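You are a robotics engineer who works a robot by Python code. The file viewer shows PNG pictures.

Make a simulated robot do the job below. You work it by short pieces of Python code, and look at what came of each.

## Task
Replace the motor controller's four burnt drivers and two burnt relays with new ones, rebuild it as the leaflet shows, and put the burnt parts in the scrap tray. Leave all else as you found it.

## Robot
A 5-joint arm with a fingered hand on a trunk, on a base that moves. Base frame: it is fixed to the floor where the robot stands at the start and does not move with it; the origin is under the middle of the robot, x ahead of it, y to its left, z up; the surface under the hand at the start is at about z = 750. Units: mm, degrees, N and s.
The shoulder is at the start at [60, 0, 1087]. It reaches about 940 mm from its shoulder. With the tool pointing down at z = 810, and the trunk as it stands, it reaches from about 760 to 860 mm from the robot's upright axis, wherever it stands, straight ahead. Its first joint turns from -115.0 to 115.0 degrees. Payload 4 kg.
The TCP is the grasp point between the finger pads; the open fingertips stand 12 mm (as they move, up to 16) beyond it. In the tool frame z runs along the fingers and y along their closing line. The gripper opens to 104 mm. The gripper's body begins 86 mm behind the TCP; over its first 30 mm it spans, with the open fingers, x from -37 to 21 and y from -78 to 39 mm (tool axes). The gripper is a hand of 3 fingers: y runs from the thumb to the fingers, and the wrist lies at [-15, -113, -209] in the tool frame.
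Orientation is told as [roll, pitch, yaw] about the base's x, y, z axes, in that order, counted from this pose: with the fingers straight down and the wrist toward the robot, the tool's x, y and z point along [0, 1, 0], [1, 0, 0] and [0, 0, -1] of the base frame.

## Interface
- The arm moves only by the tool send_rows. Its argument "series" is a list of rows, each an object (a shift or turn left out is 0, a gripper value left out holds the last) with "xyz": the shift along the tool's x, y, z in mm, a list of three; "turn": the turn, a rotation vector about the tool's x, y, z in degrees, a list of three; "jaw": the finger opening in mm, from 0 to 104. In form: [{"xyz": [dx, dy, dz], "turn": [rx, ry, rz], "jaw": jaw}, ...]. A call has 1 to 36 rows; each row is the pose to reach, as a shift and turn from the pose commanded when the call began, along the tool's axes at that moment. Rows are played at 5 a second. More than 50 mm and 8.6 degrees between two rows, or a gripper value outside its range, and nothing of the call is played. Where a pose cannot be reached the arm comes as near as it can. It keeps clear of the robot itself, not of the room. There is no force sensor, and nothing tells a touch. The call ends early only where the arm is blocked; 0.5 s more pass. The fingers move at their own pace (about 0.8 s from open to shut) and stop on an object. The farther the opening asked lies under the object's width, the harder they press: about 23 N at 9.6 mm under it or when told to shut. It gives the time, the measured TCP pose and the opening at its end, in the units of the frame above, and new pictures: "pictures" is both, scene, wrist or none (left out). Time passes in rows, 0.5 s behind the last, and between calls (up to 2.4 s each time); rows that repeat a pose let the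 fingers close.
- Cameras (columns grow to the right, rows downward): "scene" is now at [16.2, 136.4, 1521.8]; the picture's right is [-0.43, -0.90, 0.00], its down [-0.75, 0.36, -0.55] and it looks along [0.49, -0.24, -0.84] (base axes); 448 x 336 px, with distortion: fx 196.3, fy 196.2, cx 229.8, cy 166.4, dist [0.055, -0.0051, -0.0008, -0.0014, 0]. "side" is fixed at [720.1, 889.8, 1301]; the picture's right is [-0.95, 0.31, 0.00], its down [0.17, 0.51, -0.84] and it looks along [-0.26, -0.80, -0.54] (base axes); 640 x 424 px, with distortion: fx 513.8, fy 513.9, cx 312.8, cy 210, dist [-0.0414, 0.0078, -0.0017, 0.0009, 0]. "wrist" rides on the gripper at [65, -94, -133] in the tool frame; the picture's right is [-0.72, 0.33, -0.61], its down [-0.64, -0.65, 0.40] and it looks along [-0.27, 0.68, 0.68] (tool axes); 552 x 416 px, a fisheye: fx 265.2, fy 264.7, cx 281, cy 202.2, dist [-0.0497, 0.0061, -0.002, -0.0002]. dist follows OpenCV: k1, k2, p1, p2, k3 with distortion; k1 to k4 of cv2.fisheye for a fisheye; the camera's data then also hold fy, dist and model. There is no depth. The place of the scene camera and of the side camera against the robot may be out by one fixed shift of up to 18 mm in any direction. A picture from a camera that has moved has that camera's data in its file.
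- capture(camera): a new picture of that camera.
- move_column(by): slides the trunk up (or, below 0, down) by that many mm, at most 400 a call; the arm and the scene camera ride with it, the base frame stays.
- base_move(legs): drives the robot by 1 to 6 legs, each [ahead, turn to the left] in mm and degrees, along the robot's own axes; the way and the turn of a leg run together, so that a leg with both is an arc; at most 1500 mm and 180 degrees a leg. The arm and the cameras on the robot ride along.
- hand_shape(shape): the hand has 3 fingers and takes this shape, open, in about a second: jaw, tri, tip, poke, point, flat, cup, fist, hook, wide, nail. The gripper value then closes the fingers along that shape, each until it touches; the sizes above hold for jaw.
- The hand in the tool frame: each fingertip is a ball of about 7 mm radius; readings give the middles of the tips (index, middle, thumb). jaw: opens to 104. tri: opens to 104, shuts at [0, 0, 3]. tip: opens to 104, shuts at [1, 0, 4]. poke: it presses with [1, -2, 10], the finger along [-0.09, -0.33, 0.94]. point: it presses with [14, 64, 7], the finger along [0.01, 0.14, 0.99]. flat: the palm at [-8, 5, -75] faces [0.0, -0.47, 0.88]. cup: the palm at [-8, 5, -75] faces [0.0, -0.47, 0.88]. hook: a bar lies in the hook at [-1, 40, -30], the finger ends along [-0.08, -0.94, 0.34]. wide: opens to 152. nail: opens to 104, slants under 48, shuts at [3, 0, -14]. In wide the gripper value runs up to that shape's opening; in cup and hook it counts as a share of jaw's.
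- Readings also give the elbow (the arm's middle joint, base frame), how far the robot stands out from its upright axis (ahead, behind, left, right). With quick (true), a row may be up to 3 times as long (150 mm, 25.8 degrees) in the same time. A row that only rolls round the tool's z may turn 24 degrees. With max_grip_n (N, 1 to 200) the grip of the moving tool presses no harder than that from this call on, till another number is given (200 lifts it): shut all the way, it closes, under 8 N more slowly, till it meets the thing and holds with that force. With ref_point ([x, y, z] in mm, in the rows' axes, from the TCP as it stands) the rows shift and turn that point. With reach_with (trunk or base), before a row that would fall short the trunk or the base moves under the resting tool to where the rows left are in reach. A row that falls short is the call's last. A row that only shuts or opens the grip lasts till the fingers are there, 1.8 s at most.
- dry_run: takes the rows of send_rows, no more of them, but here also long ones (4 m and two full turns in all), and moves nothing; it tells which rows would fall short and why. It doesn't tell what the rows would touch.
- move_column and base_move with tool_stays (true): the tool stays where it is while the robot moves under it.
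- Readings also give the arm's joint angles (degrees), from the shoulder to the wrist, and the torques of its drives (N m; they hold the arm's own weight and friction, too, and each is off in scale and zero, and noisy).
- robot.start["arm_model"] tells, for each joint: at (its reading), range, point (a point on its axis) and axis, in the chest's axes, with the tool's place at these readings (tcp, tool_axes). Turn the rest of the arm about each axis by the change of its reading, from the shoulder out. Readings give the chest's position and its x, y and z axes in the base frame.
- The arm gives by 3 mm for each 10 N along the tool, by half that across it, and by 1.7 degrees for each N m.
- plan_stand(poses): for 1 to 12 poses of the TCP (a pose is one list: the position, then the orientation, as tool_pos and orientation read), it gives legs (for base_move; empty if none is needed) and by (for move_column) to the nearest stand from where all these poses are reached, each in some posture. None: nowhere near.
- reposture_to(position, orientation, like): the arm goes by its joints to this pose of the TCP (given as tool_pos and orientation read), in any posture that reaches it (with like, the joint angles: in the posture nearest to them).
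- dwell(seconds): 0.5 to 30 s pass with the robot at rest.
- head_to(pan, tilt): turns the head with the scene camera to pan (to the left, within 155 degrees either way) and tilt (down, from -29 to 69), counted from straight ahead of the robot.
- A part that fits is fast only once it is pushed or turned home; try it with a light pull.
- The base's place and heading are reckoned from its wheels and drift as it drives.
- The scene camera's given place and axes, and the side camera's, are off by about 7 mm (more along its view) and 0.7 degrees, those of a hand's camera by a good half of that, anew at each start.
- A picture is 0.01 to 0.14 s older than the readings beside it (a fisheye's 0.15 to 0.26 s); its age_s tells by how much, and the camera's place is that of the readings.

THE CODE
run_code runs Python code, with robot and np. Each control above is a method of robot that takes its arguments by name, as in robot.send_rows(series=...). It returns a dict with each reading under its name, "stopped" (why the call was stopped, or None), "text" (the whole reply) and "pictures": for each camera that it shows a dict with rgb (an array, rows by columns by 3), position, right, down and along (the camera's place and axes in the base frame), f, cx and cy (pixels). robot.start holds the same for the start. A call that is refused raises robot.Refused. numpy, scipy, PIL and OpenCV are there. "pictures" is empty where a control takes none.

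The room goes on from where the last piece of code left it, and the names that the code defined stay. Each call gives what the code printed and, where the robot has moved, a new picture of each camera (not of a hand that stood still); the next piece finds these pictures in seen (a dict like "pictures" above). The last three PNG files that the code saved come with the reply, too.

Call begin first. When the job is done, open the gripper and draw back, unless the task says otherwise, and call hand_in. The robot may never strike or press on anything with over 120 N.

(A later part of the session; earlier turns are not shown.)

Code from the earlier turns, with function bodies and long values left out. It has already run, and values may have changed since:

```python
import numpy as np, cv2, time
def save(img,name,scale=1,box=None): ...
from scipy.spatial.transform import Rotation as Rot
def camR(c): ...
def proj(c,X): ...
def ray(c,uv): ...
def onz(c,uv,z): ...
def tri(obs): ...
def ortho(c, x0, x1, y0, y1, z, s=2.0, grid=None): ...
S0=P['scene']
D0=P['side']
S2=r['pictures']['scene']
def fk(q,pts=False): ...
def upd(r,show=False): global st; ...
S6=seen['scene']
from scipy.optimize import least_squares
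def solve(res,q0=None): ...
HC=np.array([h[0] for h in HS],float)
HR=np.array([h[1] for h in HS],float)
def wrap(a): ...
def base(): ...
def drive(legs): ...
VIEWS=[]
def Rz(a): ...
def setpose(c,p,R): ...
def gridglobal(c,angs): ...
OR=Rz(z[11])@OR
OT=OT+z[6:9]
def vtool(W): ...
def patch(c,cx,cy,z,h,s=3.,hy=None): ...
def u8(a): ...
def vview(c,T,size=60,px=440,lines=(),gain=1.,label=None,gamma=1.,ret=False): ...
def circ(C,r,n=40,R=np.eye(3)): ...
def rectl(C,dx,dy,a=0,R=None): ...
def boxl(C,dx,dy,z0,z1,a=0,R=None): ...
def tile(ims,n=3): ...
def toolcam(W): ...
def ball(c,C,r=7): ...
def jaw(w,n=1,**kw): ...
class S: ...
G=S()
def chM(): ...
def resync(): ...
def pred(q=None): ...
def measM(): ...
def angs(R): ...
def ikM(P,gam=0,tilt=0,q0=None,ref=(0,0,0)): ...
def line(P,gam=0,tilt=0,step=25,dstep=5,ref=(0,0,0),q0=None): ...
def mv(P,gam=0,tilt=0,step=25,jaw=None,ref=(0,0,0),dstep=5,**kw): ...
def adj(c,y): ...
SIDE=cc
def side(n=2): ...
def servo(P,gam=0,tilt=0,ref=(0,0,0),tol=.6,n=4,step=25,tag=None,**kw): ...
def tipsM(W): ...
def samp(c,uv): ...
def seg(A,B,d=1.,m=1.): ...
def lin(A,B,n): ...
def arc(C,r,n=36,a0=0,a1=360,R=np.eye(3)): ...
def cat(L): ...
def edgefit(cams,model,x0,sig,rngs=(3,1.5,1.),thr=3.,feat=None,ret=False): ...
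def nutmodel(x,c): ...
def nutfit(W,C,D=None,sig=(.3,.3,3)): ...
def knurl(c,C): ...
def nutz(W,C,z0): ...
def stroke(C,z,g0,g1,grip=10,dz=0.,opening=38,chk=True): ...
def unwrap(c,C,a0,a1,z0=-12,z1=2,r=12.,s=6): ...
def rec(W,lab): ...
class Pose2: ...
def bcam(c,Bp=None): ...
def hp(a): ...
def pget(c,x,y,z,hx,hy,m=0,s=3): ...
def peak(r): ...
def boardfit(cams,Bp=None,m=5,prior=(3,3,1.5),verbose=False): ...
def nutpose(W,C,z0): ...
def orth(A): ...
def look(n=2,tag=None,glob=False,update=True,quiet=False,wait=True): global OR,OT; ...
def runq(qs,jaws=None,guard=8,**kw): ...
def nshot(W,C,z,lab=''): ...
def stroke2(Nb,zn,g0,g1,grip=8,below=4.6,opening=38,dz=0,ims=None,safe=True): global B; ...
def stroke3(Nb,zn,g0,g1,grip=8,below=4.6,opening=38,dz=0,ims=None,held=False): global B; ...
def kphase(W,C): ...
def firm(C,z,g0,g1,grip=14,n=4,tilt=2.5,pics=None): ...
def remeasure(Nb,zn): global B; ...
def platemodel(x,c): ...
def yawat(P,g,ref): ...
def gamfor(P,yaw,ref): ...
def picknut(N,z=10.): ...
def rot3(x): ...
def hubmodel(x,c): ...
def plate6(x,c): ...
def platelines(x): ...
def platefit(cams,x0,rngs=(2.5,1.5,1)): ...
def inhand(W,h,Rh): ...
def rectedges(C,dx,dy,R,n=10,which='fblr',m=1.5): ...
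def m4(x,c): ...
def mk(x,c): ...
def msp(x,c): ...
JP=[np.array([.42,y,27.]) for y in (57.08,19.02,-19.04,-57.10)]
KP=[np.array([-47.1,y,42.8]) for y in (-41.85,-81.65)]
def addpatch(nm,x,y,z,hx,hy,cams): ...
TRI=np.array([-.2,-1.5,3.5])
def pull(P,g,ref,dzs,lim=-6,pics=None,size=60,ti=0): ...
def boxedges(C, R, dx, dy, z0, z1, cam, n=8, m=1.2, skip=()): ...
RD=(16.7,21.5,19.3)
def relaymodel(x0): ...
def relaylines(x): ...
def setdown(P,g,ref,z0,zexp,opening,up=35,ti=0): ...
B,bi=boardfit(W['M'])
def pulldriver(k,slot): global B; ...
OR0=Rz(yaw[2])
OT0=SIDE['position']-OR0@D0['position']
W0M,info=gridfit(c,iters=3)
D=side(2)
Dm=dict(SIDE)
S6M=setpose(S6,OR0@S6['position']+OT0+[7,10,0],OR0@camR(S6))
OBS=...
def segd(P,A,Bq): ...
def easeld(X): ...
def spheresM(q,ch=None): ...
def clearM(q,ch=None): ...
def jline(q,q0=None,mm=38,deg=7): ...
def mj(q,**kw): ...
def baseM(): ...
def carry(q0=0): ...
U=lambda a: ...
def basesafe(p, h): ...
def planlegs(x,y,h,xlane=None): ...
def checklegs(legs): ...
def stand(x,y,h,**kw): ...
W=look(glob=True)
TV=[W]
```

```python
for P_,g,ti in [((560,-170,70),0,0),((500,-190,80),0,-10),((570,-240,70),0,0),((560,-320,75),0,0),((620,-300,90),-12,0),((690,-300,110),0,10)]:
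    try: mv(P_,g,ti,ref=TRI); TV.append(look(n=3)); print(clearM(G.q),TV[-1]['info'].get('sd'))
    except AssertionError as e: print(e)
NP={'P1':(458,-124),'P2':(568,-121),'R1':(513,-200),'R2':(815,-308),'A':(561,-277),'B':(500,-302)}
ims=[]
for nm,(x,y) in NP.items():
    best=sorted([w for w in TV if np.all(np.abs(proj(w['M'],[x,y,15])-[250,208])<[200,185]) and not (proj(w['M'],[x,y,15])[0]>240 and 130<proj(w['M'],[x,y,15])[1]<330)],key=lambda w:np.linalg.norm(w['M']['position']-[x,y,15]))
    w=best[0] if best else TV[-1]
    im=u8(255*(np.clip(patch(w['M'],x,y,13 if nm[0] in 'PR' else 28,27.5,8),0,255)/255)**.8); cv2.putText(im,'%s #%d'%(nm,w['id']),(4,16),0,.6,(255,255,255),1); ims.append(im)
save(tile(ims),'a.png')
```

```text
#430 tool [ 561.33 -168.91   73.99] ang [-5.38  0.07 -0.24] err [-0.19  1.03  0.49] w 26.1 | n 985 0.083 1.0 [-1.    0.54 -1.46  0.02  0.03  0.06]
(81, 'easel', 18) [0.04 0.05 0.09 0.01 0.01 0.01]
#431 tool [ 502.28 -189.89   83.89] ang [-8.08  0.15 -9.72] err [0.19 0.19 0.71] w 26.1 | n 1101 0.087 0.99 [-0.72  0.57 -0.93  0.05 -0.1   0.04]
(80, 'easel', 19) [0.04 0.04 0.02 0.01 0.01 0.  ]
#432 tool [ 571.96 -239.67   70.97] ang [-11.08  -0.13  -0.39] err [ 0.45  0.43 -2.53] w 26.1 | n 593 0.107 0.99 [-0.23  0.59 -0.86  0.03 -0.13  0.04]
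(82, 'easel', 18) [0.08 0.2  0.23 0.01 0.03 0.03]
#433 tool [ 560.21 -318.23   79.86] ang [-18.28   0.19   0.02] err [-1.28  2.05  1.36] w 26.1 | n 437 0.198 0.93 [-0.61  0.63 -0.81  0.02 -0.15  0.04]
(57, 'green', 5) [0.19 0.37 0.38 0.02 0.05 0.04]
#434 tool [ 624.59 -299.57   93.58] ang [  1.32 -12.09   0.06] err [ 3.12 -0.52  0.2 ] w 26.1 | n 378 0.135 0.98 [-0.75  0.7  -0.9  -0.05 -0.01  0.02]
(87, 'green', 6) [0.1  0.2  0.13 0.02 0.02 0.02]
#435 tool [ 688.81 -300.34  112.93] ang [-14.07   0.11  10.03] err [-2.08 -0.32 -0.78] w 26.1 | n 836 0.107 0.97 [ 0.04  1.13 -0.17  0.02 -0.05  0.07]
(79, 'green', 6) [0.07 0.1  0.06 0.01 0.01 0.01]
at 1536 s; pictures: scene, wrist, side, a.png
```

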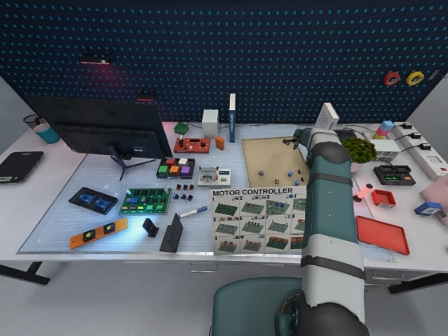

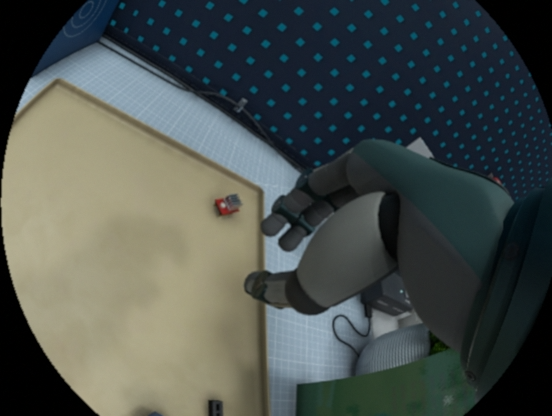

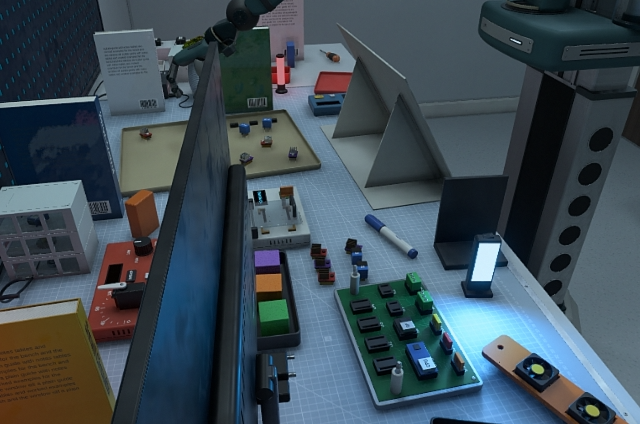

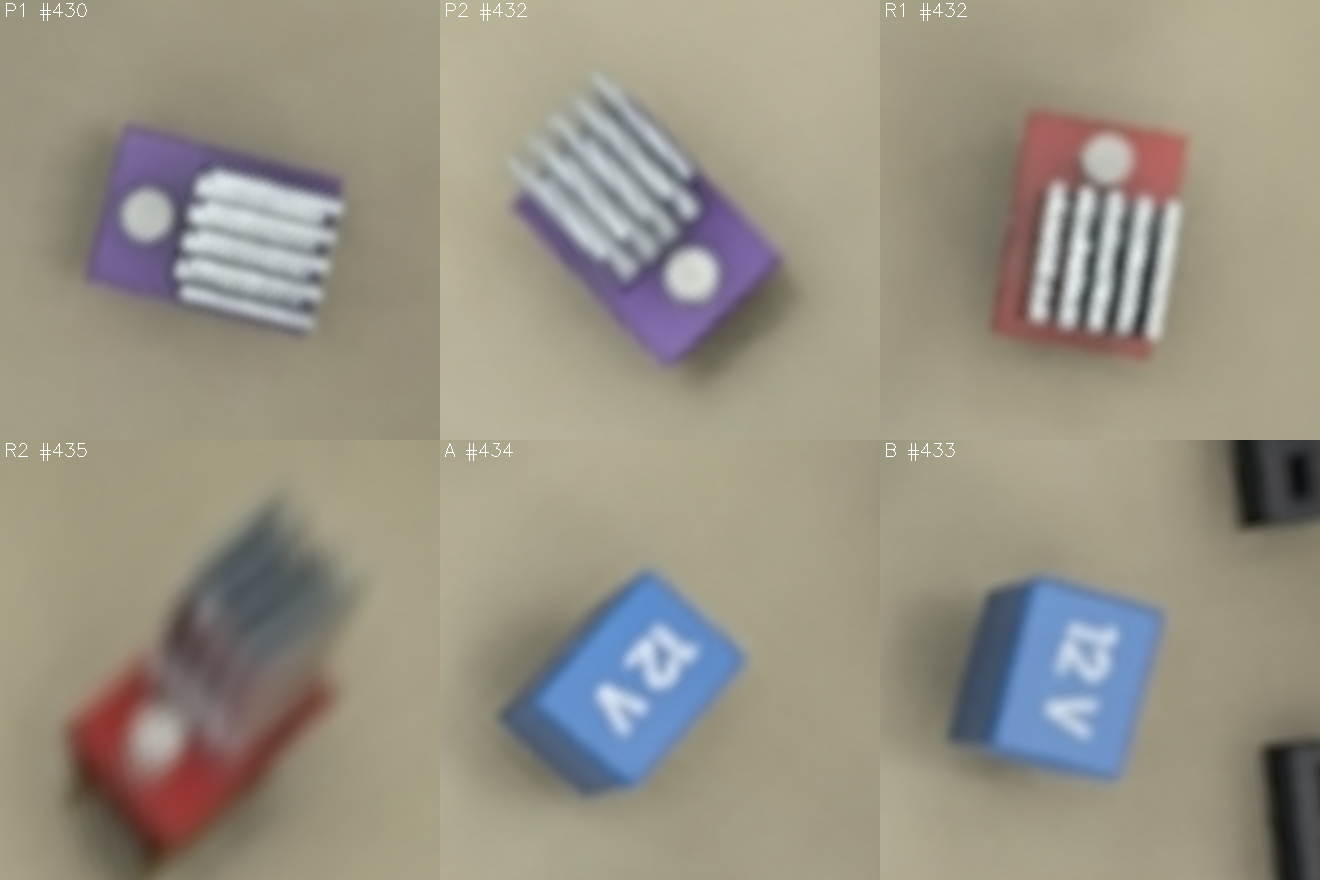

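```python
DD=(28.6,20.2); HH=13.0
def drivermodel(x0,held=False):
    cache={}
    def m(x,c):
        R=rot3(x[3:6]); C=np.array(x[:3]); f=lambda u,v,w=0:C+R@[u,v,w]; a,b=DD[0]/2,DD[1]/2
        key=id(c)
        L=[lin(f(-a,-b+1.2),f(-a,b-1.2),12),lin(f(a,-b+1.2),f(a,b-1.2),12),lin(f(-a+1.2,b),f(a-1.2,b),16),lin(f(-a+1.2,-b),f(a-1.2,-b),16),arc(f(-9,0,1.55),3.05,12,R=R)]
        X,T=cat(L)
        if key not in cache:
            R0_=rot3(x0[3:6]); cl=R0_.T@(c['position']-x0[:3]); Xl=(X-C)@R; keep=np.ones(len(X),bool)
            for t in np.arange(.5,22,.5):
                d=cl-Xl; Pn=Xl+d/np.linalg.norm(d,axis=1)[:,None]*t
                keep&=~((np.abs(Pn[:,0]-4.2)<8.4)&(np.abs(Pn[:,1])<8.4)&(Pn[:,2]<HH+1))
            cache[key]=keep
        k=cache[key]; return X[k],T[k]
    return m
def driverlines(x):
    R=rot3(x[3:6]); C=np.array(x[:3])
    return [rectl(C,*DD,R=R),circ(C+R@[-9,0,1.55],3.05,R=R)]+[(l,(0,255,255)) for l in boxl(C+R@[4.2,0,0],14.4,14.4,0,HH,R=R)]
def sees(w,P):
    uv=proj(w['M'],P); 
    if np.hypot(*(uv-[281,202]))>250 or uv[1]<20 or uv[1]>398: return False
    if uv[0]>235 and 165<uv[1]<330 or (uv[0]>330 and 125<uv[1]<345) or uv[0]>440: return False
    return np.linalg.norm(w['M']['position']-P)<330
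NEW={}; ims=[]
for nm,yaw in [('P1',-104),('P2',43),('R1',170),('R2',-47),('A',-132),('B',-104)]:
    isd=nm[0] in 'PR'; x0=np.array([*NP[nm],13 if isd else 28.5,0,0,yaw]); ws=[w for w in TV if sees(w,x0[:3])]
    cams=[w['M'] for w in ws]+([W0M] if nm=='R2' else [])
    for rep in range(2): x0,info=edgefit(cams,(drivermodel if isd else relaymodel)(x0),x0,[2,2,1.5,.01,.01,4],rngs=(3,2,1.2) if rep==0 else (1.2,1))
    print(nm,x0,info['med'],[w['id'] for w in ws]); NEW[nm]=x0
    ims.append(vview(cams[0],x0[:3],50,330,lines=(driverlines if isd else relaylines)(x0),label=nm))
save(tile(ims,3),'a.png')
def ikch(P,ch,gam=0,tilt=0,ref=TRI,flip=0):
    c,C=ch; P=np.array(P,float); d=C.T@(P-c)-[60,0,0]; q0=np.array([-np.degrees(np.arctan2(d[1],d[0])),50,0,90,0,0 if not flip else 70,flip])
    def res(q):
        p,R=fk(q); p=c+C@p; R=C@R; return np.r_[p+R@ref-P,300*(R[2,1]-np.sin(np.radians(tilt))),300*(np.arctan2(R[2,0],-R[2,2])-np.radians(gam))]
    q,f=solve(res,q0); return q,np.abs(f).max(),angs(C@fk(q)[1])[0]
def findstand(P,yaw,gam=0,tilt=0,flip=0,zs=None,rs=range(440,801,30),show=3,up=80,hs=None):
    out=[]
    for zc in zs or [G.c[2]]:
        for r in rs:
            az=yaw-(180 if flip else 0)
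            for it in range(3):
                sh=np.array(P[:2])-r*U(az); ch=(np.r_[sh-60*U(az),zc],Rz(az)); q,e,y=ikch(P,ch,gam,tilt,flip=flip); az+=wrap(yaw-y)
            if e>.2: continue
            q2,e2,_=ikch(np.array(P)+[0,0,up],ch,gam,tilt,flip=flip)
            if e2>.2: continue
            cl=min(clearM(q,ch),clearM(q2,ch),key=lambda v:v[0]); sh=np.array(P[:2])-r*U(az)
            for h in hs or [0,az/2]:
                p=sh-60*U(h); z0=G.c[2]; G.c[2]=zc; bs=basesafe(p,h); G.c[2]=z0
                out.append((min(cl[0],45)+min(bs,45)*2-r*.02-abs(h)*.01,r,round(zc),np.round([*p,h],1),cl,bs,np.round(q),round(az,1)))
    out.sort(key=lambda v:-v[0])
    for o in out[:show]: print('  ',*o[1:])
    return out[0][3] if out else None
t0=time.time()
print('B'); findstand([*NEW['B'][:2],23],NEW['B'][5]+90)
print('A'); findstand([*NEW['A'][:2],23],NEW['A'][5]+90)
print('P1'); findstand([*NEW['P1'][:2],23],NEW['P1'][5]+90,zs=[424,520])
print('P2'); findstand([*NEW['P2'][:2],23],NEW['P2'][5]-90)
print('R1'); findstand([*NEW['R1'][:2],23],NEW['R1'][5],gam=5.5,flip=170); findstand([*NEW['R1'][:2],23],NEW['R1'][5],gam=-5.5,flip=-170)
print('R2'); findstand([*NEW['R2'][:2],23],NEW['R2'][5]+10,zs=[380,424],rs=[740,760,780]); print(time.time()-t0)
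```

```text
P1 [ 456.59 -123.69   11.12   -0.      0.   -104.2 ] 0.28 [429, 430, 431]
P2 [ 565.66 -119.61   16.58    0.      0.     44.71] 0.2 [429, 430, 431, 432]
R1 [ 510.72 -199.84   16.29   -0.      0.    179.62] 0.3 [429, 430, 432, 433]
R2 [ 809.3  -308.8    15.26    0.      0.    -47.62] 0.3 [435]
A [ 561.19 -276.54   30.23   -0.      0.   -131.03] 0.21 [433, 434]
B [ 497.78 -298.59   29.99   -0.      0.   -104.84] 0.19 [430, 432, 433, 434]
B
   560 425 [-107.1 -169.5    0. ] (16, 'easel', 19) 59 [  2.  60.   0. 104.   0. -21.  -0.] -13.3
   560 425 [-106.7 -162.6   -6.7] (16, 'easel', 19) 64 [  2.  60.   0. 104.   0. -21.  -0.] -13.3
   530 425 [ -77.7 -170.3   -6.6] (19, 'easel', 19) 43 [  2.  58.   0. 110.   0. -25.  -0.] -13.2
A
   560 425 [69.2 79.8  0. ] (100, 'green', 3) 48 [  2.  60.   0. 104.   0. -21.  -0.] -39.5
   590 425 [46.5 99.5  0. ] (96, 'easel', 18) 68 [  1.  62.   0.  97.   0. -16.  -0.] -39.6
   620 425 [ 23.9 119.2   0. ] (91, 'easel', 17) 86 [  1.  64.   0.  90.   0. -12.  -0.] -39.7
P1
   440 424 [-33.4 -30.2   0. ] (-6, 'easel', 8) 134 [  2.  54.   0. 127.   0. -38.  -0.] -12.3
   440 520 [-33.4 -30.2   0. ] (-6, 'easel', 8) 155 [  2.  71.   0. 115.   0. -44.  -0.] -12.3
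   440 424 [-33.  -23.8  -6.1] (-6, 'easel', 8) 120 [  2.  54.   0. 127.   0. -38.  -0.] -12.3
P2
   620 425 [ 59.1 310.4   0. ] (93, 'flasher', 9) 57 [  1.  64.   0.  90.   0. -12.  -0.] -43.9
   650 425 [ 37.9 331.8   0. ] (93, 'flasher', 9) 74 [ 1. 67.  0. 83.  0. -7. -0.] -44.0
   680 425 [ 16.8 353.1   0. ] (93, 'flasher', 9) 93 [ 1. 71.  0. 74.  0. -2. -0.] -44.0
R1
R2
   780 424 [122.6 155.6   0. ] (71, 'easel', 26) 2 [ 1. 93.  0. 25.  0. 25. -0.] -36.5
   780 380 [122.6 155.6   0. ] (52, 'easel', 25) 0 [ 1. 84.  0. 36.  0. 23. -0.] -36.5
   760 380 [138.4 143.3   0. ] (63, 'easel', 23) -13 [ 1. 78.  0. 48.  0. 17. -0.] -36.5
5.525041580200195
at 1536 s; pictures: a.png
```

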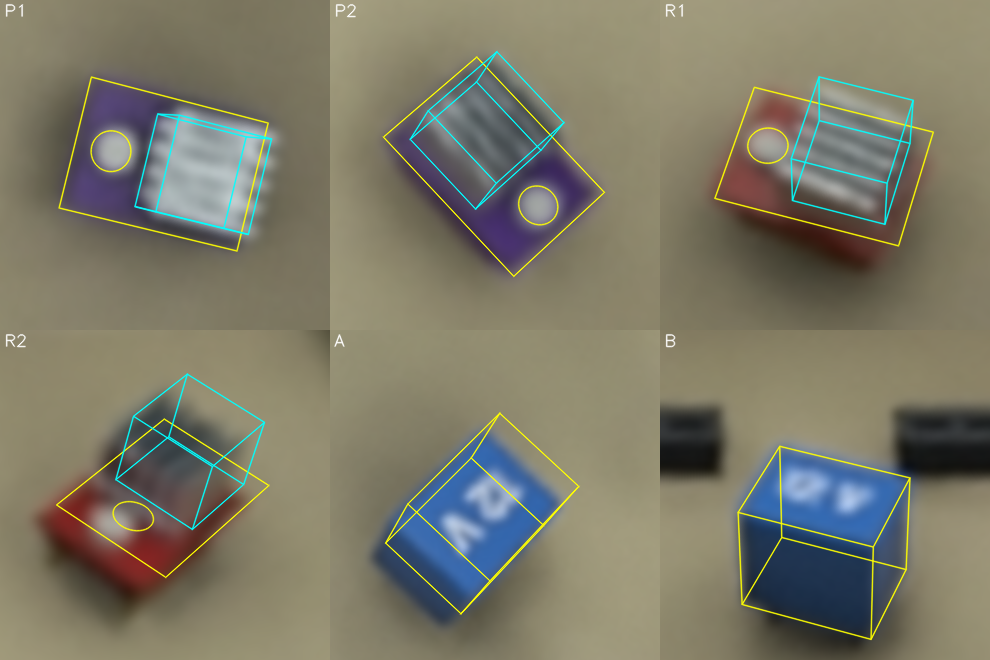

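```python
def escore(cams,model,xs,feat=None):
    out=np.zeros(len(xs))
    for c in cams:
        im=c.get('rgbf',c['rgb']).astype(np.float32); im=feat(im) if feat else im
        XT=[model(x,c) for x in xs]; X=np.array([a[0] for a in XT]); T=np.array([a[1] for a in XT])
        uv=proj(c,X); t=proj(c,X+T*.1)-uv; t/=np.linalg.norm(t,axis=-1)[...,None]+1e-9; n=np.stack([-t[...,1],t[...,0]],-1)
        f=lambda p:cv2.remap(im,p[...,0].astype(np.float32),p[...,1].astype(np.float32),cv2.INTER_LINEAR)
        g=f(uv+n*.8)-f(uv-n*.8); g=np.linalg.norm(g,axis=-1) if g.ndim==3 else np.abs(g); out+=np.sqrt(g).mean(1)
    return out/len(cams)
def chroma(I):
    L=np.log(np.maximum(I,0)+12); return np.stack([L[...,0]-L[...,1],L[...,2]-L[...,1],.35*L.mean(-1)],-1)*100
def partfit(cams,kind,x0,rng=4,yrng=10,sig=(2,2,.01,.01,.01,4),feat=chroma):
    mk=drivermodel if kind=='d' else relaymodel; x0=np.array(x0,float)
    for r_,yr,n,ny in ((rng,yrng,9,7),(rng/4,yrng/3,5,5)):
        xs=[x0+[dx,dy,0,0,0,da] for dx in np.linspace(-r_,r_,n) for dy in np.linspace(-r_,r_,n) for da in np.linspace(-yr,yr,ny)]
        sc=escore(cams,mk(x0),xs,feat); x0=xs[int(np.argmax(sc))]
    x,info=edgefit(cams,mk(x0),x0,sig,rngs=(1.3,1),feat=feat); info['score']=round(float(sc.max()),2); return x,info
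ims=[]; t0=time.time()
for nm,yaw in [('P1',-104),('P2',43),('R1',170),('R2',-47),('A',-132),('B',-104)]:
    isd=nm[0] in 'PR'; x0=np.array([*NP[nm],14.6 if isd else 30.2,0,0,yaw]); ws=[w for w in TV if sees(w,x0[:3])]
    if nm=='R2': x0[:2]=(806,-307)
    cams=[w['M'] for w in ws]
    x0,info=partfit(cams,'d' if isd else 'r',x0,rng=6,sig=(2,2,1.5 if len(cams)>1 else .01,.01,.01,4))
    print(nm,x0,info,[w['id'] for w in ws]); NEW[nm]=x0
    ims.append(vview(cams[-1],x0[:3],50,330,lines=(driverlines if isd else relaylines)(x0),label=nm))
save(tile(ims,3),'a.png'); print(time.time()-t0)
```

```text
P1 [ 456.75 -123.22   14.38   -0.      0.   -104.95] {'n': 168, 'of': 180, 'med': 0.21, 'sd': array([0.06, 0.07, 0.56, 0.01, 0.01, 0.37]), 'score': 4.57} [429, 430, 431]
P2 [ 566.38 -119.59   13.14    0.      0.     43.11] {'n': 183, 'of': 201, 'med': 0.2, 'sd': array([0.1 , 0.05, 0.24, 0.01, 0.01, 0.32]), 'score': 5.78} [429, 430, 431, 432]
R1 [ 510.93 -198.43   13.69   -0.     -0.    170.31] {'n': 202, 'of': 218, 'med': 0.28, 'sd': array([0.08, 0.08, 0.27, 0.01, 0.01, 0.39]), 'score': 4.42} [429, 430, 432, 433]
R2 [ 805.62 -304.27   14.6    -0.     -0.    -46.46] {'n': 45, 'of': 49, 'med': 0.22, 'sd': array([0.19, 0.19, 0.01, 0.01, 0.01, 1.08]), 'score': 5.92} [435]
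A [ 558.93 -274.54   27.89    0.      0.   -130.61] {'n': 104, 'of': 144, 'med': 0.29, 'sd': array([0.17, 0.14, 0.55, 0.01, 0.01, 0.45]), 'score': 5.09} [433, 434]
B [ 497.73 -298.95   29.27    0.     -0.   -105.16] {'n': 244, 'of': 288, 'med': 0.22, 'sd': array([0.04, 0.11, 0.17, 0.01, 0.01, 0.33]), 'score': 5.13} [430, 432, 433, 434]
4.2671520709991455
at 1536 s; pictures: a.png
```

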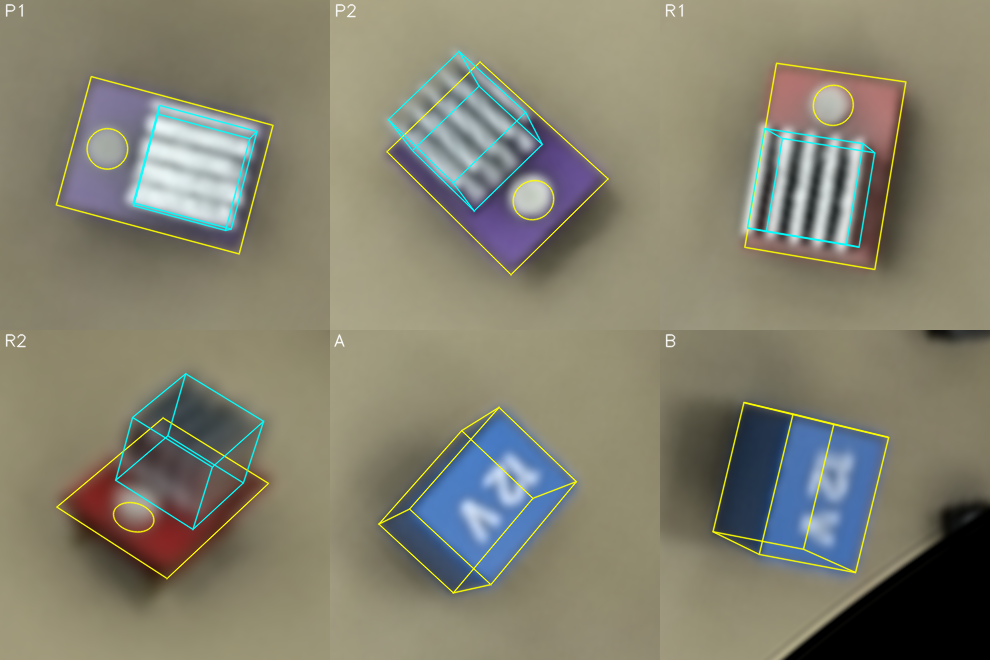

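```python
def gripP(kind,x): return np.array(x[:3])+(Rz(x[5])@[4.2,0,10.2] if kind=='d' else np.array([0,0,-5.8]))
def lines_(kind,x): return driverlines(x) if kind=='d' else relaylines(x)
def approach(kind,x,g=0,ti=0,width=14.4,ref=None,dzg=0):
    ref=TRI if ref is None else ref
    x=np.array(x,float); P=gripP(kind,x)+[0,0,dzg]
    mv(P+[0,0,60],g,ti,ref=ref,jaw=width+11); Wa=look(quiet=True)
    mv(P+[0,0,32],g,ti,ref=ref,step=10); Wb=look(quiet=True,n=3)
    x,info=partfit([Wa['M'],Wb['M']],kind,x,rng=3,yrng=5); print('part',x,info['med'],info['score'],'hand yaw',angs(Wb['R'])[0],clearM(G.q)); P=gripP(kind,x)+[0,0,dzg]
    servo(P+[0,0,14],g,ti,ref=ref,step=6,tol=.8,n=2); W=servo(P,g,ti,ref=ref,step=3.5,tol=.6,n=3)
    print('tips',(np.array(tipsM(W))-P)@Rz(angs(W['R'])[0]),clearM(G.q))
    return x,[vview(w['M'],x[:3],55,330,lines=lines_(kind,x),gamma=.7) for w in (Wb,W)]
x=NEW['B']; P=gripP('r',x)
for ti in (0,-4): q=ikM(P,0,ti,ref=TRI); print(ti,clearM(q),angs(pred(q)[1]))
mv([600,-280,120],0,ref=TRI)
xB,ims=approach('r',x,0,-4,width=21.5)
save(tile(ims+[vview(side(),P+[-60,0,120],400,330,gamma=.7)],3),'a.png')
```

```text
0 (13, 'easel', 18) [-18.08  -0.    -0.  ]
-4 (24, 'easel', 18) [-18.01  -0.    -4.  ]
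part [ 498.58 -298.45   29.27    0.     -0.   -108.15] 0.3 4.52 hand yaw -17.945507651046267 (39, 'easel', 19)
#439 servo [ 498.58 -298.45   37.47] e [ 0.16 -0.23 -0.24] ang [-18.23   0.07  -3.97] it 2 w 32.0 n 305 0.97
#442 servo [ 498.58 -298.45   23.47] e [-0.85 -0.83  0.04] ang [-17.88  -0.18  -4.01] it 3 w 32.0 n 252 0.96
tips [[ 24.29   7.95  -1.73]
 [ 24.33 -10.15  -2.47]
 [-22.66  -0.95   2.09]] (24, 'easel', 18)
at 1547 s; pictures: scene, wrist, side, a.png
```

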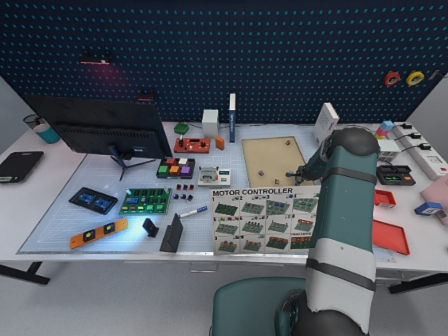

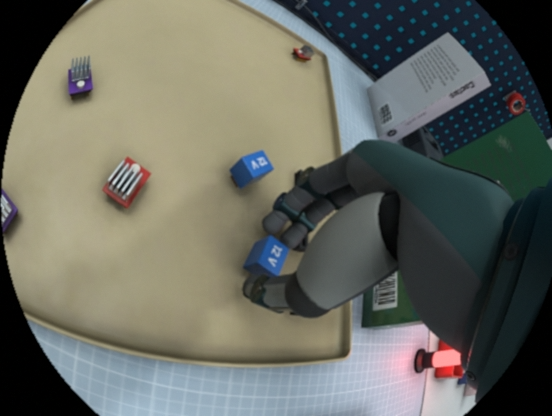

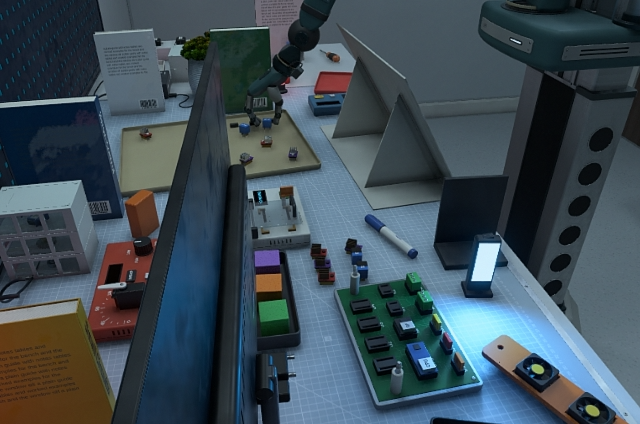

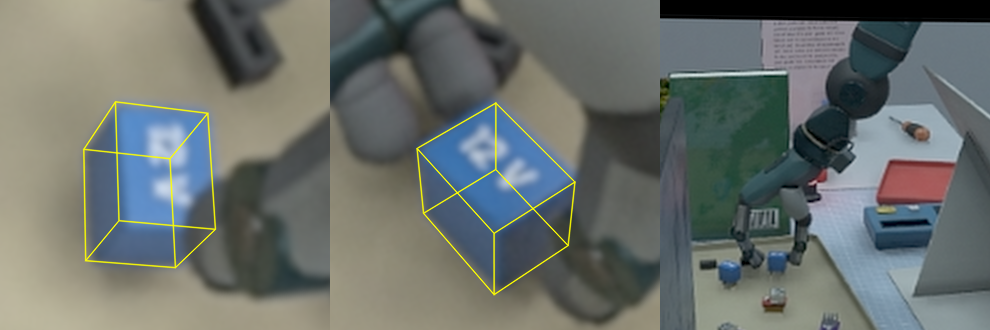

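```python
def finefit(W,kind,x,sig=(1,1,.01,.01,.01,2),cams=()):
    mk=drivermodel if kind=='d' else relaymodel
    return edgefit([W['M']]+list(cams),mk(x),x,sig,rngs=(1.8,1.2,1),feat=chroma)
def relpose(W,x):
    return W['R'].T@(x[:3]-W['p']),W['R'].T@rot3(x[3:6])
def grab(kind,x,g,ti,force=9,lift=30,dzg=0,ref=None):
    ref=TRI if ref is None else ref
    W=VIEWS[-1]; x,info=finefit(W,kind,x); P=gripP(kind,x)+[0,0,dzg]; print('part',x,info['med'])
    if np.abs(W['p']+W['R']@ref-P).max()>.6: W=servo(P,g,ti,ref=ref,tol=.6,n=4)
    jaw(0,max_grip_n=4); jaw(0,max_grip_n=force); W1=look(update=False,quiet=True,n=3)
    x1,i1=finefit(W1,kind,x,sig=(1.5,1.5,.2,2,2,4)); print('gripped',x1,i1['med'],st['gripper_width'],st['fingertips'])
    mv(P+[0,0,lift],g,ti,ref=ref,step=4); W2=look(quiet=True,n=3)
    x2=inhand(W2,*relpose(W1,x1)); x3,i3=finefit(W2,kind,x2,sig=(.7,.7,.2,1.5,1.5,2)); print('lifted',x3,i3['med'],x3-x2,st['gripper_width'])
    HELD.update(kind=kind,g=g,ti=ti); HELD['h'],HELD['R']=relpose(W2,x3); print('in hand',HELD['h'],'yaw off',wrap(x3[5]-angs(W2['R'])[0]))
    return [vview(w['M'],xx[:3],55,330,lines=lines_(kind,xx),gamma=.7) for w,xx in ((W,x),(W1,x1),(W2,x3))]+[vview(W2['M'],x3[:3],55,330,gamma=.7)]
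HELD={}
xB[5]=-105.5
ims=grab('r',xB,0,-4); save(tile(ims,4),'a.png')
```

```text
part [ 499.33 -299.39   29.27    0.     -0.   -107.06] 0.38
#445 servo [ 499.33 -299.39   23.47] e [-0.46  0.21 -0.22] ang [-17.86  -0.14  -4.  ] it 3 w 32.0 n 228 0.98
gripped [ 499.16 -298.65   29.26   -5.02   -0.93 -108.78] 0.19 17.9 [[7.8, 15.9, 3.4], [-7.8, 14.6, 3.7], [1.6, -17.5, 3.2]]
lifted [ 499.31 -299.69   60.16   -5.43   -0.93 -109.28] 0.14 [ 0.02 -0.04 -0.02 -0.41 -0.2  -0.08] 17.9
in hand [ 0.32 -1.78 -2.61] yaw off -91.01073580738397
at 1554 s; pictures: scene, wrist, side, a.png
```

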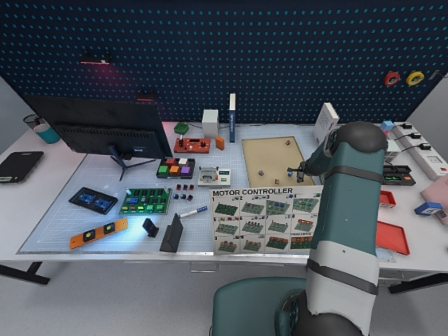

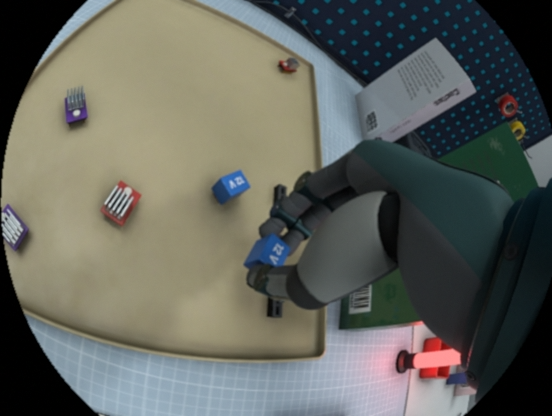

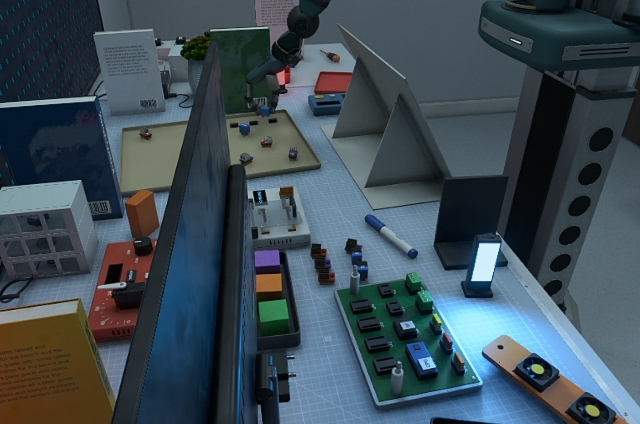

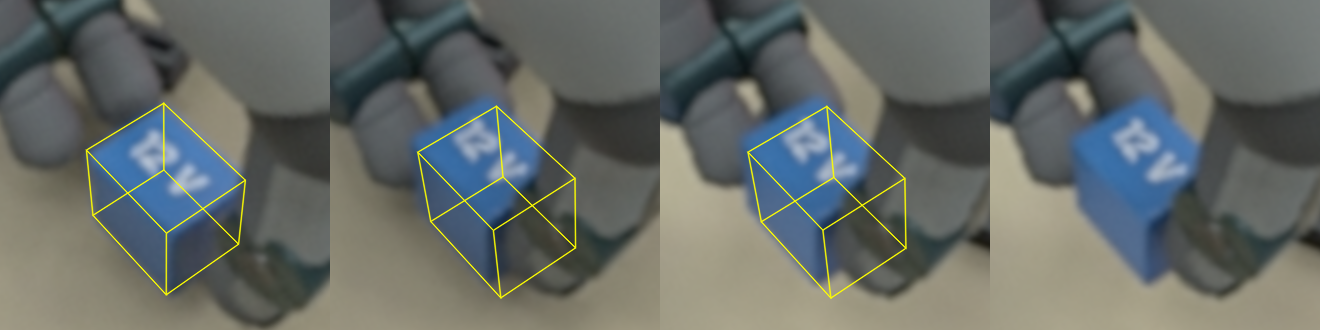

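```python
def capsules(W,cam):
    ft=np.array(W['st']['fingertips']); t=ft[2]; caps=[(t,t+[0,-9,-13],8.2),(t+[1,-9,-13],t+[0,-10,-14],10.5),(t+[0,-9,-13],t+[-1,-14,-42],10.),(t+[-2,-13,-48],t+[-6,-10,-75],19.)]
    if cam['model']!='fisheye':
        for f in ft[:2]: caps+=[(f,f+[0,10,-11],7.5),(f+[0,10,-11],f+[0,17,-35],9.),(f+[0,17,-35],f+[0,18,-90],9.)]
        caps+=[(np.array([0,15,-90.]),np.array([-15,-113,-209.]),34.)]
    return [(W['p']+W['R']@a,W['p']+W['R']@b,r) for a,b,r in caps]
def unocc(X,cam,caps):
    d=cam['position']-X; d/=np.linalg.norm(d,axis=1)[:,None]; keep=np.ones(len(X),bool)
    for t in np.r_[np.arange(2.5,30,1.),np.arange(30,220,3.)]:
        for a,b,r in caps: keep&=segd(X+d*t,a,b)>r
    return keep
COL={'r':np.array([-.8,-.1,.9]),'red':np.array([1,-.7,-.3]),'purple':np.array([.4,-1,.6])}
PCBT=1.8
def partsamples(kind,col,x,cam):
    # local points, tangents, a point toward the side where the feature is higher, colour weights
    R=rot3(x[3:6]); cl=R.T@(cam['position']-x[:3]); S_=[]; w=COL[col]; lum=np.ones(3)*.6
    def add(A,Bq,n,ins,wt):
        X,T=lin(A,Bq,n); S_.extend((a,t,a+.3*np.array(ins,float),wt) for a,t in zip(X,T))
    a,b,h=(RD[0]/2,RD[1]/2,RD[2]) if kind=='r' else (DD[0]/2,DD[1]/2,PCBT); m=1.3
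    faces=[((1,0),a,b),((0,1),b,a),((-1,0),a,b),((0,-1),b,a)]; vis=[cl[0]*n[0]+cl[1]*n[1]>d+3 for n,d,l in faces]
    for i,(n,d,l) in enumerate(faces):
        n=np.array([*n,0.]); t=np.array([-n[1],n[0],0]); A=n*d-t*(l-m); Bq=n*d+t*(l-m); k=int(l*1.1); dn=np.array([0,0,-h])
        if vis[i]:
            add(A+dn,Bq+dn,k,[0,0,1],w)
            if kind=='r': add(A,Bq,k,-n,lum)
        else: add(A,Bq,k,-n,w)
        j=(i+1)%4
        if kind=='r' and vis[i]!=vis[j]:
            c0=n*d+t*l; add(c0+[0,0,-m],c0+[0,0,-h+m],10,-t if vis[i] else -n,w)
    if kind=='d':
        for n,d,l in faces:
            n=np.array([*n,0.]); t=np.array([-n[1],n[0],0])
            if (cl-[4.2,0,0])@n>12: add([4.2,0,0]+n*7.3-t*6,[4.2,0,0]+n*7.3+t*6,8,n,w)
        X,T=arc([-9,0,1.],3.05,12); S_.extend((p,t,p+.1*(p-[-9,0,1.]),w) for p,t in zip(X,T))
    X,T,I,Wt=[np.array([s[k] for s in S_]) for k in range(4)]
    if kind=='d':
        d=cl-X; d/=np.linalg.norm(d,axis=1)[:,None]; keep=np.ones(len(X),bool)
        for t in np.arange(2.5,22,.5):
            Pn=X+d*t; keep&=~((np.abs(Pn[:,0]-4.2)<8.)&(np.abs(Pn[:,1])<8.)&(Pn[:,2]<HH+1))
        X,T,I,Wt=X[keep],T[keep],I[keep],Wt[keep]
    return X,T,I,Wt
def fit2(obs,kind,col,x0,sig,rngs=(4,2.5,1.5,1.2),start=None):
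    # obs: list of (camera, hand view or None, (dR,dt) that carries the reference pose into that view)
    x0=np.array(x0,float); x=x0.copy() if start is None else np.array(start,float); sig=np.array(sig,float)
    def world(x,X,mo): 
        Y=X@rot3(x[3:6]).T+x[:3]; return Y if mo is None else Y@mo[0].T+mo[1]
    for rng in rngs:
        O=[]
        for cam,Wh,mo in obs:
            cr=cam if mo is None else dict(cam,position=mo[0].T@(cam['position']-mo[1]))
            X,T,I,Wt=partsamples(kind,col,x,cr)
            if Wh is not None: k=unocc(world(x,X,mo),cam,capsules(Wh,cam)); X,T,I,Wt=X[k],T[k],I[k],Wt[k]
            if len(X)==0: continue
            uv=proj(cam,world(x,X,mo)); t=proj(cam,world(x,X+T*.1,mo))-uv; t/=np.linalg.norm(t,axis=1)[:,None]; n=np.stack([-t[:,1],t[:,0]],1)
            n*=np.sign(((proj(cam,world(x,I,mo))-uv)*n).sum(1))[:,None]
            r_=rng if cam['model']=='fisheye' else max(rng*.6,1); ss=np.arange(-r_-.6,r_+.61,.1)
            F=sum((samp(cam,uv[:,None]+t[:,None]*o+n[:,None]*ss[None,:,None])*Wt[:,None]).sum(-1) for o in (-.6,0,.6))/3
            g=F[:,12:]-F[:,:-12]; s_=ss[6:-6]; k=np.argmax(g,1); gm=g[np.arange(len(g)),k]; ok=(k>0)&(k<len(s_)-1)&(gm>2.5)
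            O.append((cam,mo,X,uv+n*s_[k][:,None],n,ok*np.minimum(gm/10,1)))
        res=lambda x:np.concatenate([((proj(c,world(x,X,mo))-o)*n).sum(1)*w/.45 for c,mo,X,o,n,w in O]+[(x-x0)/sig])
        s=least_squares(res,x,loss='soft_l1' if rng>2 else 'cauchy',f_scale=1.); x=s.x
    w=np.concatenate([o[5] for o in O]); r=s.fun[:len(w)][w>0]*.45/w[w>0]
    return x,dict(n=[int((o[5]>0).sum()) for o in O],med=round(float(np.median(np.abs(r))),2),sd=np.round(np.sqrt(np.diag(np.linalg.pinv(s.jac.T@s.jac))),2),O=O)
def tipof(kind,x): return x[:3]+rot3(x[3:6])@[0,0,-26.2 if kind=='r' else -10.6]
def dbg(cam,kind,x,info=None,size=50,px=330,label=None):
    im,v=vview(cam,x[:3]-[0,0,8 if kind=='r' else 0],size,px,lines=lines_(kind,x),gamma=.65,ret=True,label=label)
    for c,mo,X,o,n,w in (info or {}).get('O',[]):
        if c is cam:
            for u in proj(v,cam['position']+ray(cam,o[w>0])*150): cv2.circle(im,(int(round(u[0])),int(round(u[1]))),1,(255,0,0) if kind=='r' else (0,255,0),-1)
    return im
ims=[]
for i,kind,col,S_ in [(347,'r','r',KP[0]),(378,'d','red',JP[2])]+[(w['id'],'d',c,JP[k]) for w,c,k in zip([v for v in VIEWS if v['tag']=='insocket'],['purple','red','purple'],[3,1,0])]:
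    W=VIEWS[i]; Bw,_=boardfit(W['M']); xt=np.r_[Bw(S_),0,0,Bw.a]
    x,info=fit2([(W['M'],W,None)],kind,col,xt,[2,2,.2,1.5,1.5,4],start=xt+[1,-1,0,0,0,3]); print(i,x-xt,'tip',tipof(kind,x)-tipof(kind,xt),info['n'],info['med'],info['sd']); ims.append(dbg(W['M'],kind,x,info))
for i,xx in ((445,None),(446,None),(447,None)):
    W=VIEWS[i]; x0=np.array([499.3,-299.4,29.2,0,0,-105.5]) if i<447 else inhand(W,*relpose(VIEWS[446],x))
    x,info=fit2([(W['M'],W,None)],'r','r',x0,[2,2,.3,4,4,5]); print(i,x,info['n'],info['med'],info['sd']); ims.append(dbg(W['M'],'r',x,info))
save(tile(ims,4),'a.png')
```

```text
347 [ 0.12 -0.26 -0.03  1.36  0.58  0.78] tip [-0.17  0.35 -0.03] [38] 0.19 [0.28 0.14 0.21 0.66 0.89 1.43]
378 [ 0.67 -0.42 -0.01 -0.03  3.03 -0.41] tip [ 0.11 -0.44  0.01] [28] 0.2 [0.46 0.15 0.2  1.49 2.79 1.5 ]
396 [ 0.22 -0.57 -0.01  0.01  0.97  0.93] tip [ 0.04 -0.57 -0.01] [30] 0.12 [0.36 0.16 0.2  1.48 2.14 1.28]
405 [ 0.91 -0.12 -0.    0.14  2.71  0.45] tip [ 0.41 -0.11  0.01] [29] 0.19 [0.33 0.15 0.2  1.5  1.94 1.16]
418 [ 0.62 -0.18  0.    0.25  0.66  2.33] tip [ 0.49 -0.15  0.  ] [28] 0.2 [0.35 0.18 0.2  1.55 1.91 1.26]
445 [ 498.51 -299.34   29.28    0.6     0.59 -104.87] [54] 0.18 [0.16 0.21 0.31 0.66 0.51 0.75]
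446 [ 501.25 -299.85   29.3    -1.33    1.63 -107.75] [45] 0.23 [0.29 0.28 0.34 1.17 0.83 0.95]
447 [ 501.48 -300.22   60.32   -0.67   -0.38 -109.67] [42] 0.2 [0.23 0.24 0.34 0.98 0.61 0.89]
at 1554 s; pictures: a.png
```

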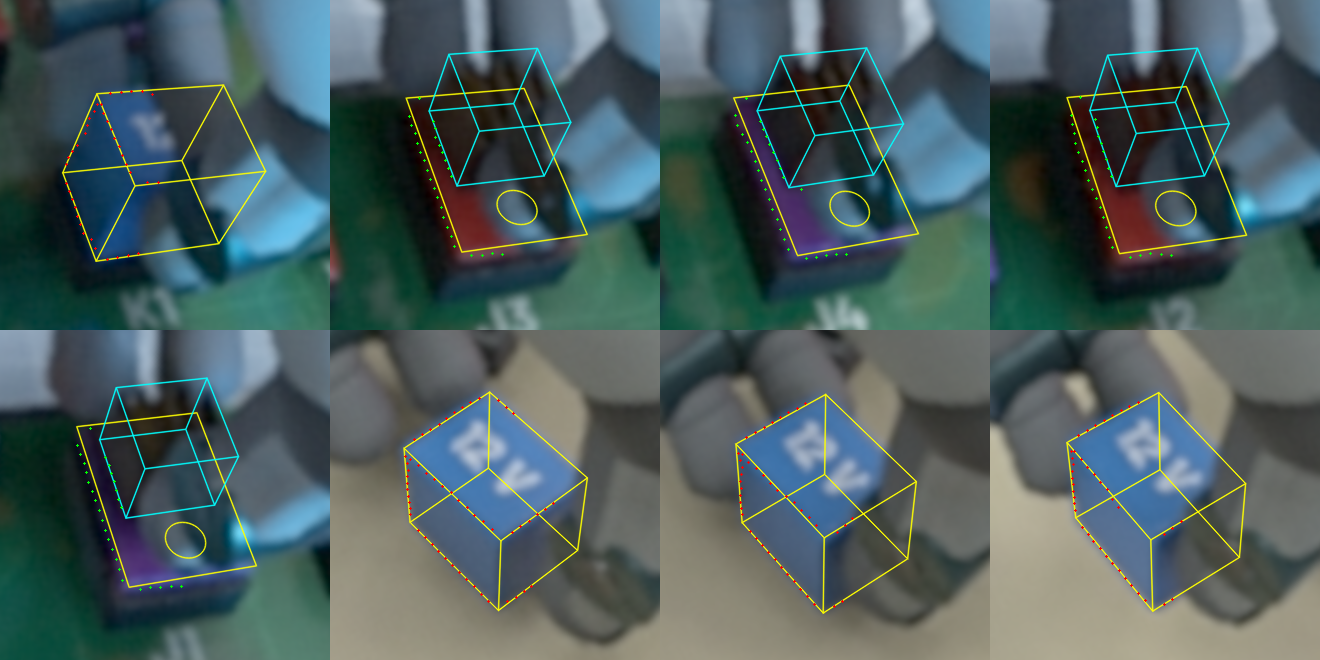

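```python
HELD['h'],HELD['R']=relpose(VIEWS[447],x); print(HELD, wrap(x[5]-angs(VIEWS[447]['R'])[0]))
im=ortho(VIEWS[318]['M'],150,560,480,900,0,2,50); im2=ortho(VIEWS[337]['M'],150,560,480,900,0,2,50); save(np.hstack([im,im2]),'a.png',.8)
SS=np.array([320,700.])
print('place'); findstand([*SS,20],52,0,-4); print('regrip'); findstand([*SS,20],-39)
print('K1'); findstand([*B(KP[0])[:2],37],B.a)
```

```text
{'kind': 'r', 'g': 0, 'ti': -4, 'h': array([ 0.51,  0.43, -2.92]), 'R': array([[-1.  , -0.02,  0.01],
       [-0.02,  1.  , -0.06],
       [-0.01, -0.06, -1.  ]])} -91.40705309411432
place
   440 425 [  0.9 344.4   0. ] (194, 'monitor', 3) 105 [  2.  54.   0. 124.   0. -32.  -0.] 53.9
   440 425 [  7.5 317.1  27. ] (194, 'monitor', 3) 46 [  2.  54.   0. 124.   0. -32.  -0.] 53.9
   470 425 [-17.5 320.7   0. ] (194, 'monitor', 3) 122 [  2.  55.   0. 119.   0. -27.  -0.] 53.8
regrip
   440 425 [-91.1 965.2   0. ] (195, 'monitor', 1) 44 [  2.  55.   0. 126.   0. -39.  -0.] -37.1
   560 425 [-184.4 1040.8    0. ] (195, 'monitor', 1) 49 [  2.  60.   0. 104.   0. -21.  -0.] -37.5
   590 425 [-207.7 1059.7    0. ] (195, 'monitor', 1) 57 [  1.  62.   0.  97.   0. -16.  -0.] -37.6
K1
   440 425 [-112.2  385.2    0. ] (49, 'lamp', 6) 205 [  2.  52.   0. 128.   0. -37.  -0.] 3.6
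   440 425 [-112.2  383.3    1.8] (49, 'lamp', 6) 200 [  2.  52.   0. 128.   0. -37.  -0.] 3.6
   470 425 [-142.2  384.3    0. ] (49, 'lamp', 6) 230 [  2.  53.   0. 123.   0. -33.  -0.] 3.5
at 1554 s; pictures: a.png
```

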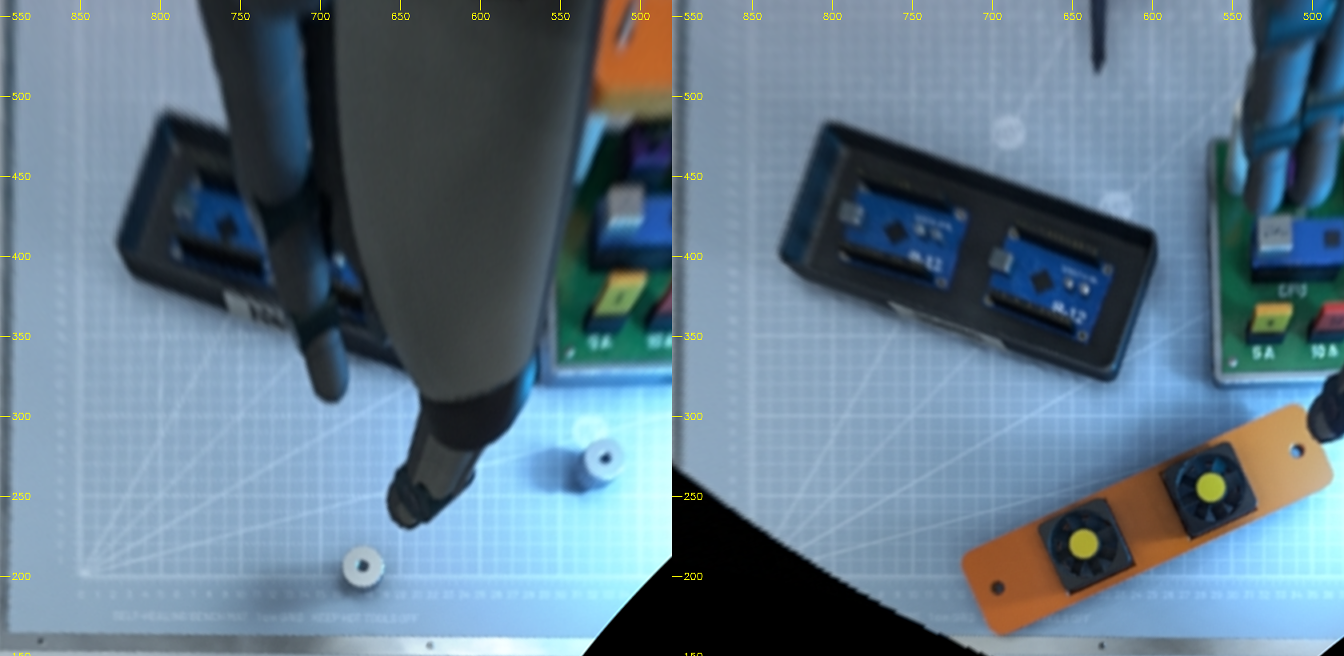

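```python
SS=np.array([280,750.]); TRI=np.array([-.2,-.3,3.5])
print('place'); sp=findstand([*SS,20],53.5,0,-4,rs=[500,530,560],hs=[0,20]); print('regrip'); sr=findstand([*SS,20],-38,rs=[500,530,560,590],hs=[0,-20])
def reloc(P,g=0,ti=0):
    # from the carry pose: swing over P at height, come down to 170 and fix the place on the grid
    d=G.C.T@(np.array([*P[:2],0])-G.c)-[60,0,0]; q=G.q.copy(); q[0]=np.degrees(-np.arctan2(d[1],d[0])); mj(q)
    mj(ikM([P[0],P[1],P[2]],g,ti,ref=TRI,q0=[q[0],40,0,110,0,0,q[6]]))
    W=look(glob=True); print('base',baseM()); return W
def leave(z=150):
    p,R=pred(); a=angs(R); P=p+R@TRI
    if P[2]<z: mv([P[0],P[1],z],a[1],a[2],ref=TRI,step=20)
mv([540,-280,110],0,-4,ref=TRI,step=15); mv([560,-260,340],0,-4,ref=TRI); carry(); print(pred()[0],st['gripper_width'])
stand(*sp); W=reloc([330,690,150],0,-4); print(st['gripper_width'])
print('yaw at spot',angs(pred(ikM([*SS,20],0,-4,ref=TRI))[1]))
```

```text
place
   500 425 [-65.4 339.4   0. ] (234, 'monitor', 3) 162 [  2.  56.   0. 113.   0. -23.  -0.] 55.2
   500 425 [-61.8 318.9  20. ] (234, 'monitor', 3) 112 [  2.  56.   0. 113.   0. -23.  -0.] 55.2
   530 425 [-83.2 315.3   0. ] (234, 'monitor', 3) 178 [  2.  58.   0. 107.   0. -18.  -0.] 55.1
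regrip
   500 425 [-182.9 1046.     0. ] (235, 'monitor', 1) 45 [  2.  57.   0. 116.   0. -30.  -0.] -36.3
   530 425 [-206.6 1064.5    0. ] (235, 'monitor', 1) 53 [  2.  58.   0. 110.   0. -25.  -0.] -36.4
   560 425 [-230.2 1083.     0. ] (235, 'monitor', 1) 63 [  2.  60.   0. 104.   0. -21.  -0.] -36.5
[303.35 -98.43 351.65] 18.3
legs [[-73.4, 0.0], [0.0, 88.9], [466.4, 0.0], [0.0, -90.0], [149.6, 0.0]] (76, 'easel', 0) 128 [-65.4 339.4  -0. ]
global (np.float64(0.4000000000000039), array([ 5. , -1.9]), [array([1.7, 0.9, 0.6, 0.5, 0.9], dtype=float32), array([2.2, 0.8, 0.8, 1. , 1.1], dtype=float32)], np.float64(0.0089), 104209)
#448 tool [331.14 694.84 161.33] ang [44.67  0.08 -3.92] err [-0.02 -0.05 -0.11] w 17.1 | n 872 0.105 0.99 [-0.53 -0.47 -0.51  0.05 -0.09  0.06]
base [-60.81 344.    -0.56]
17.1
yaw at spot [53.57  0.   -4.  ]
at 1578 s; pictures: scene, wrist, side
```

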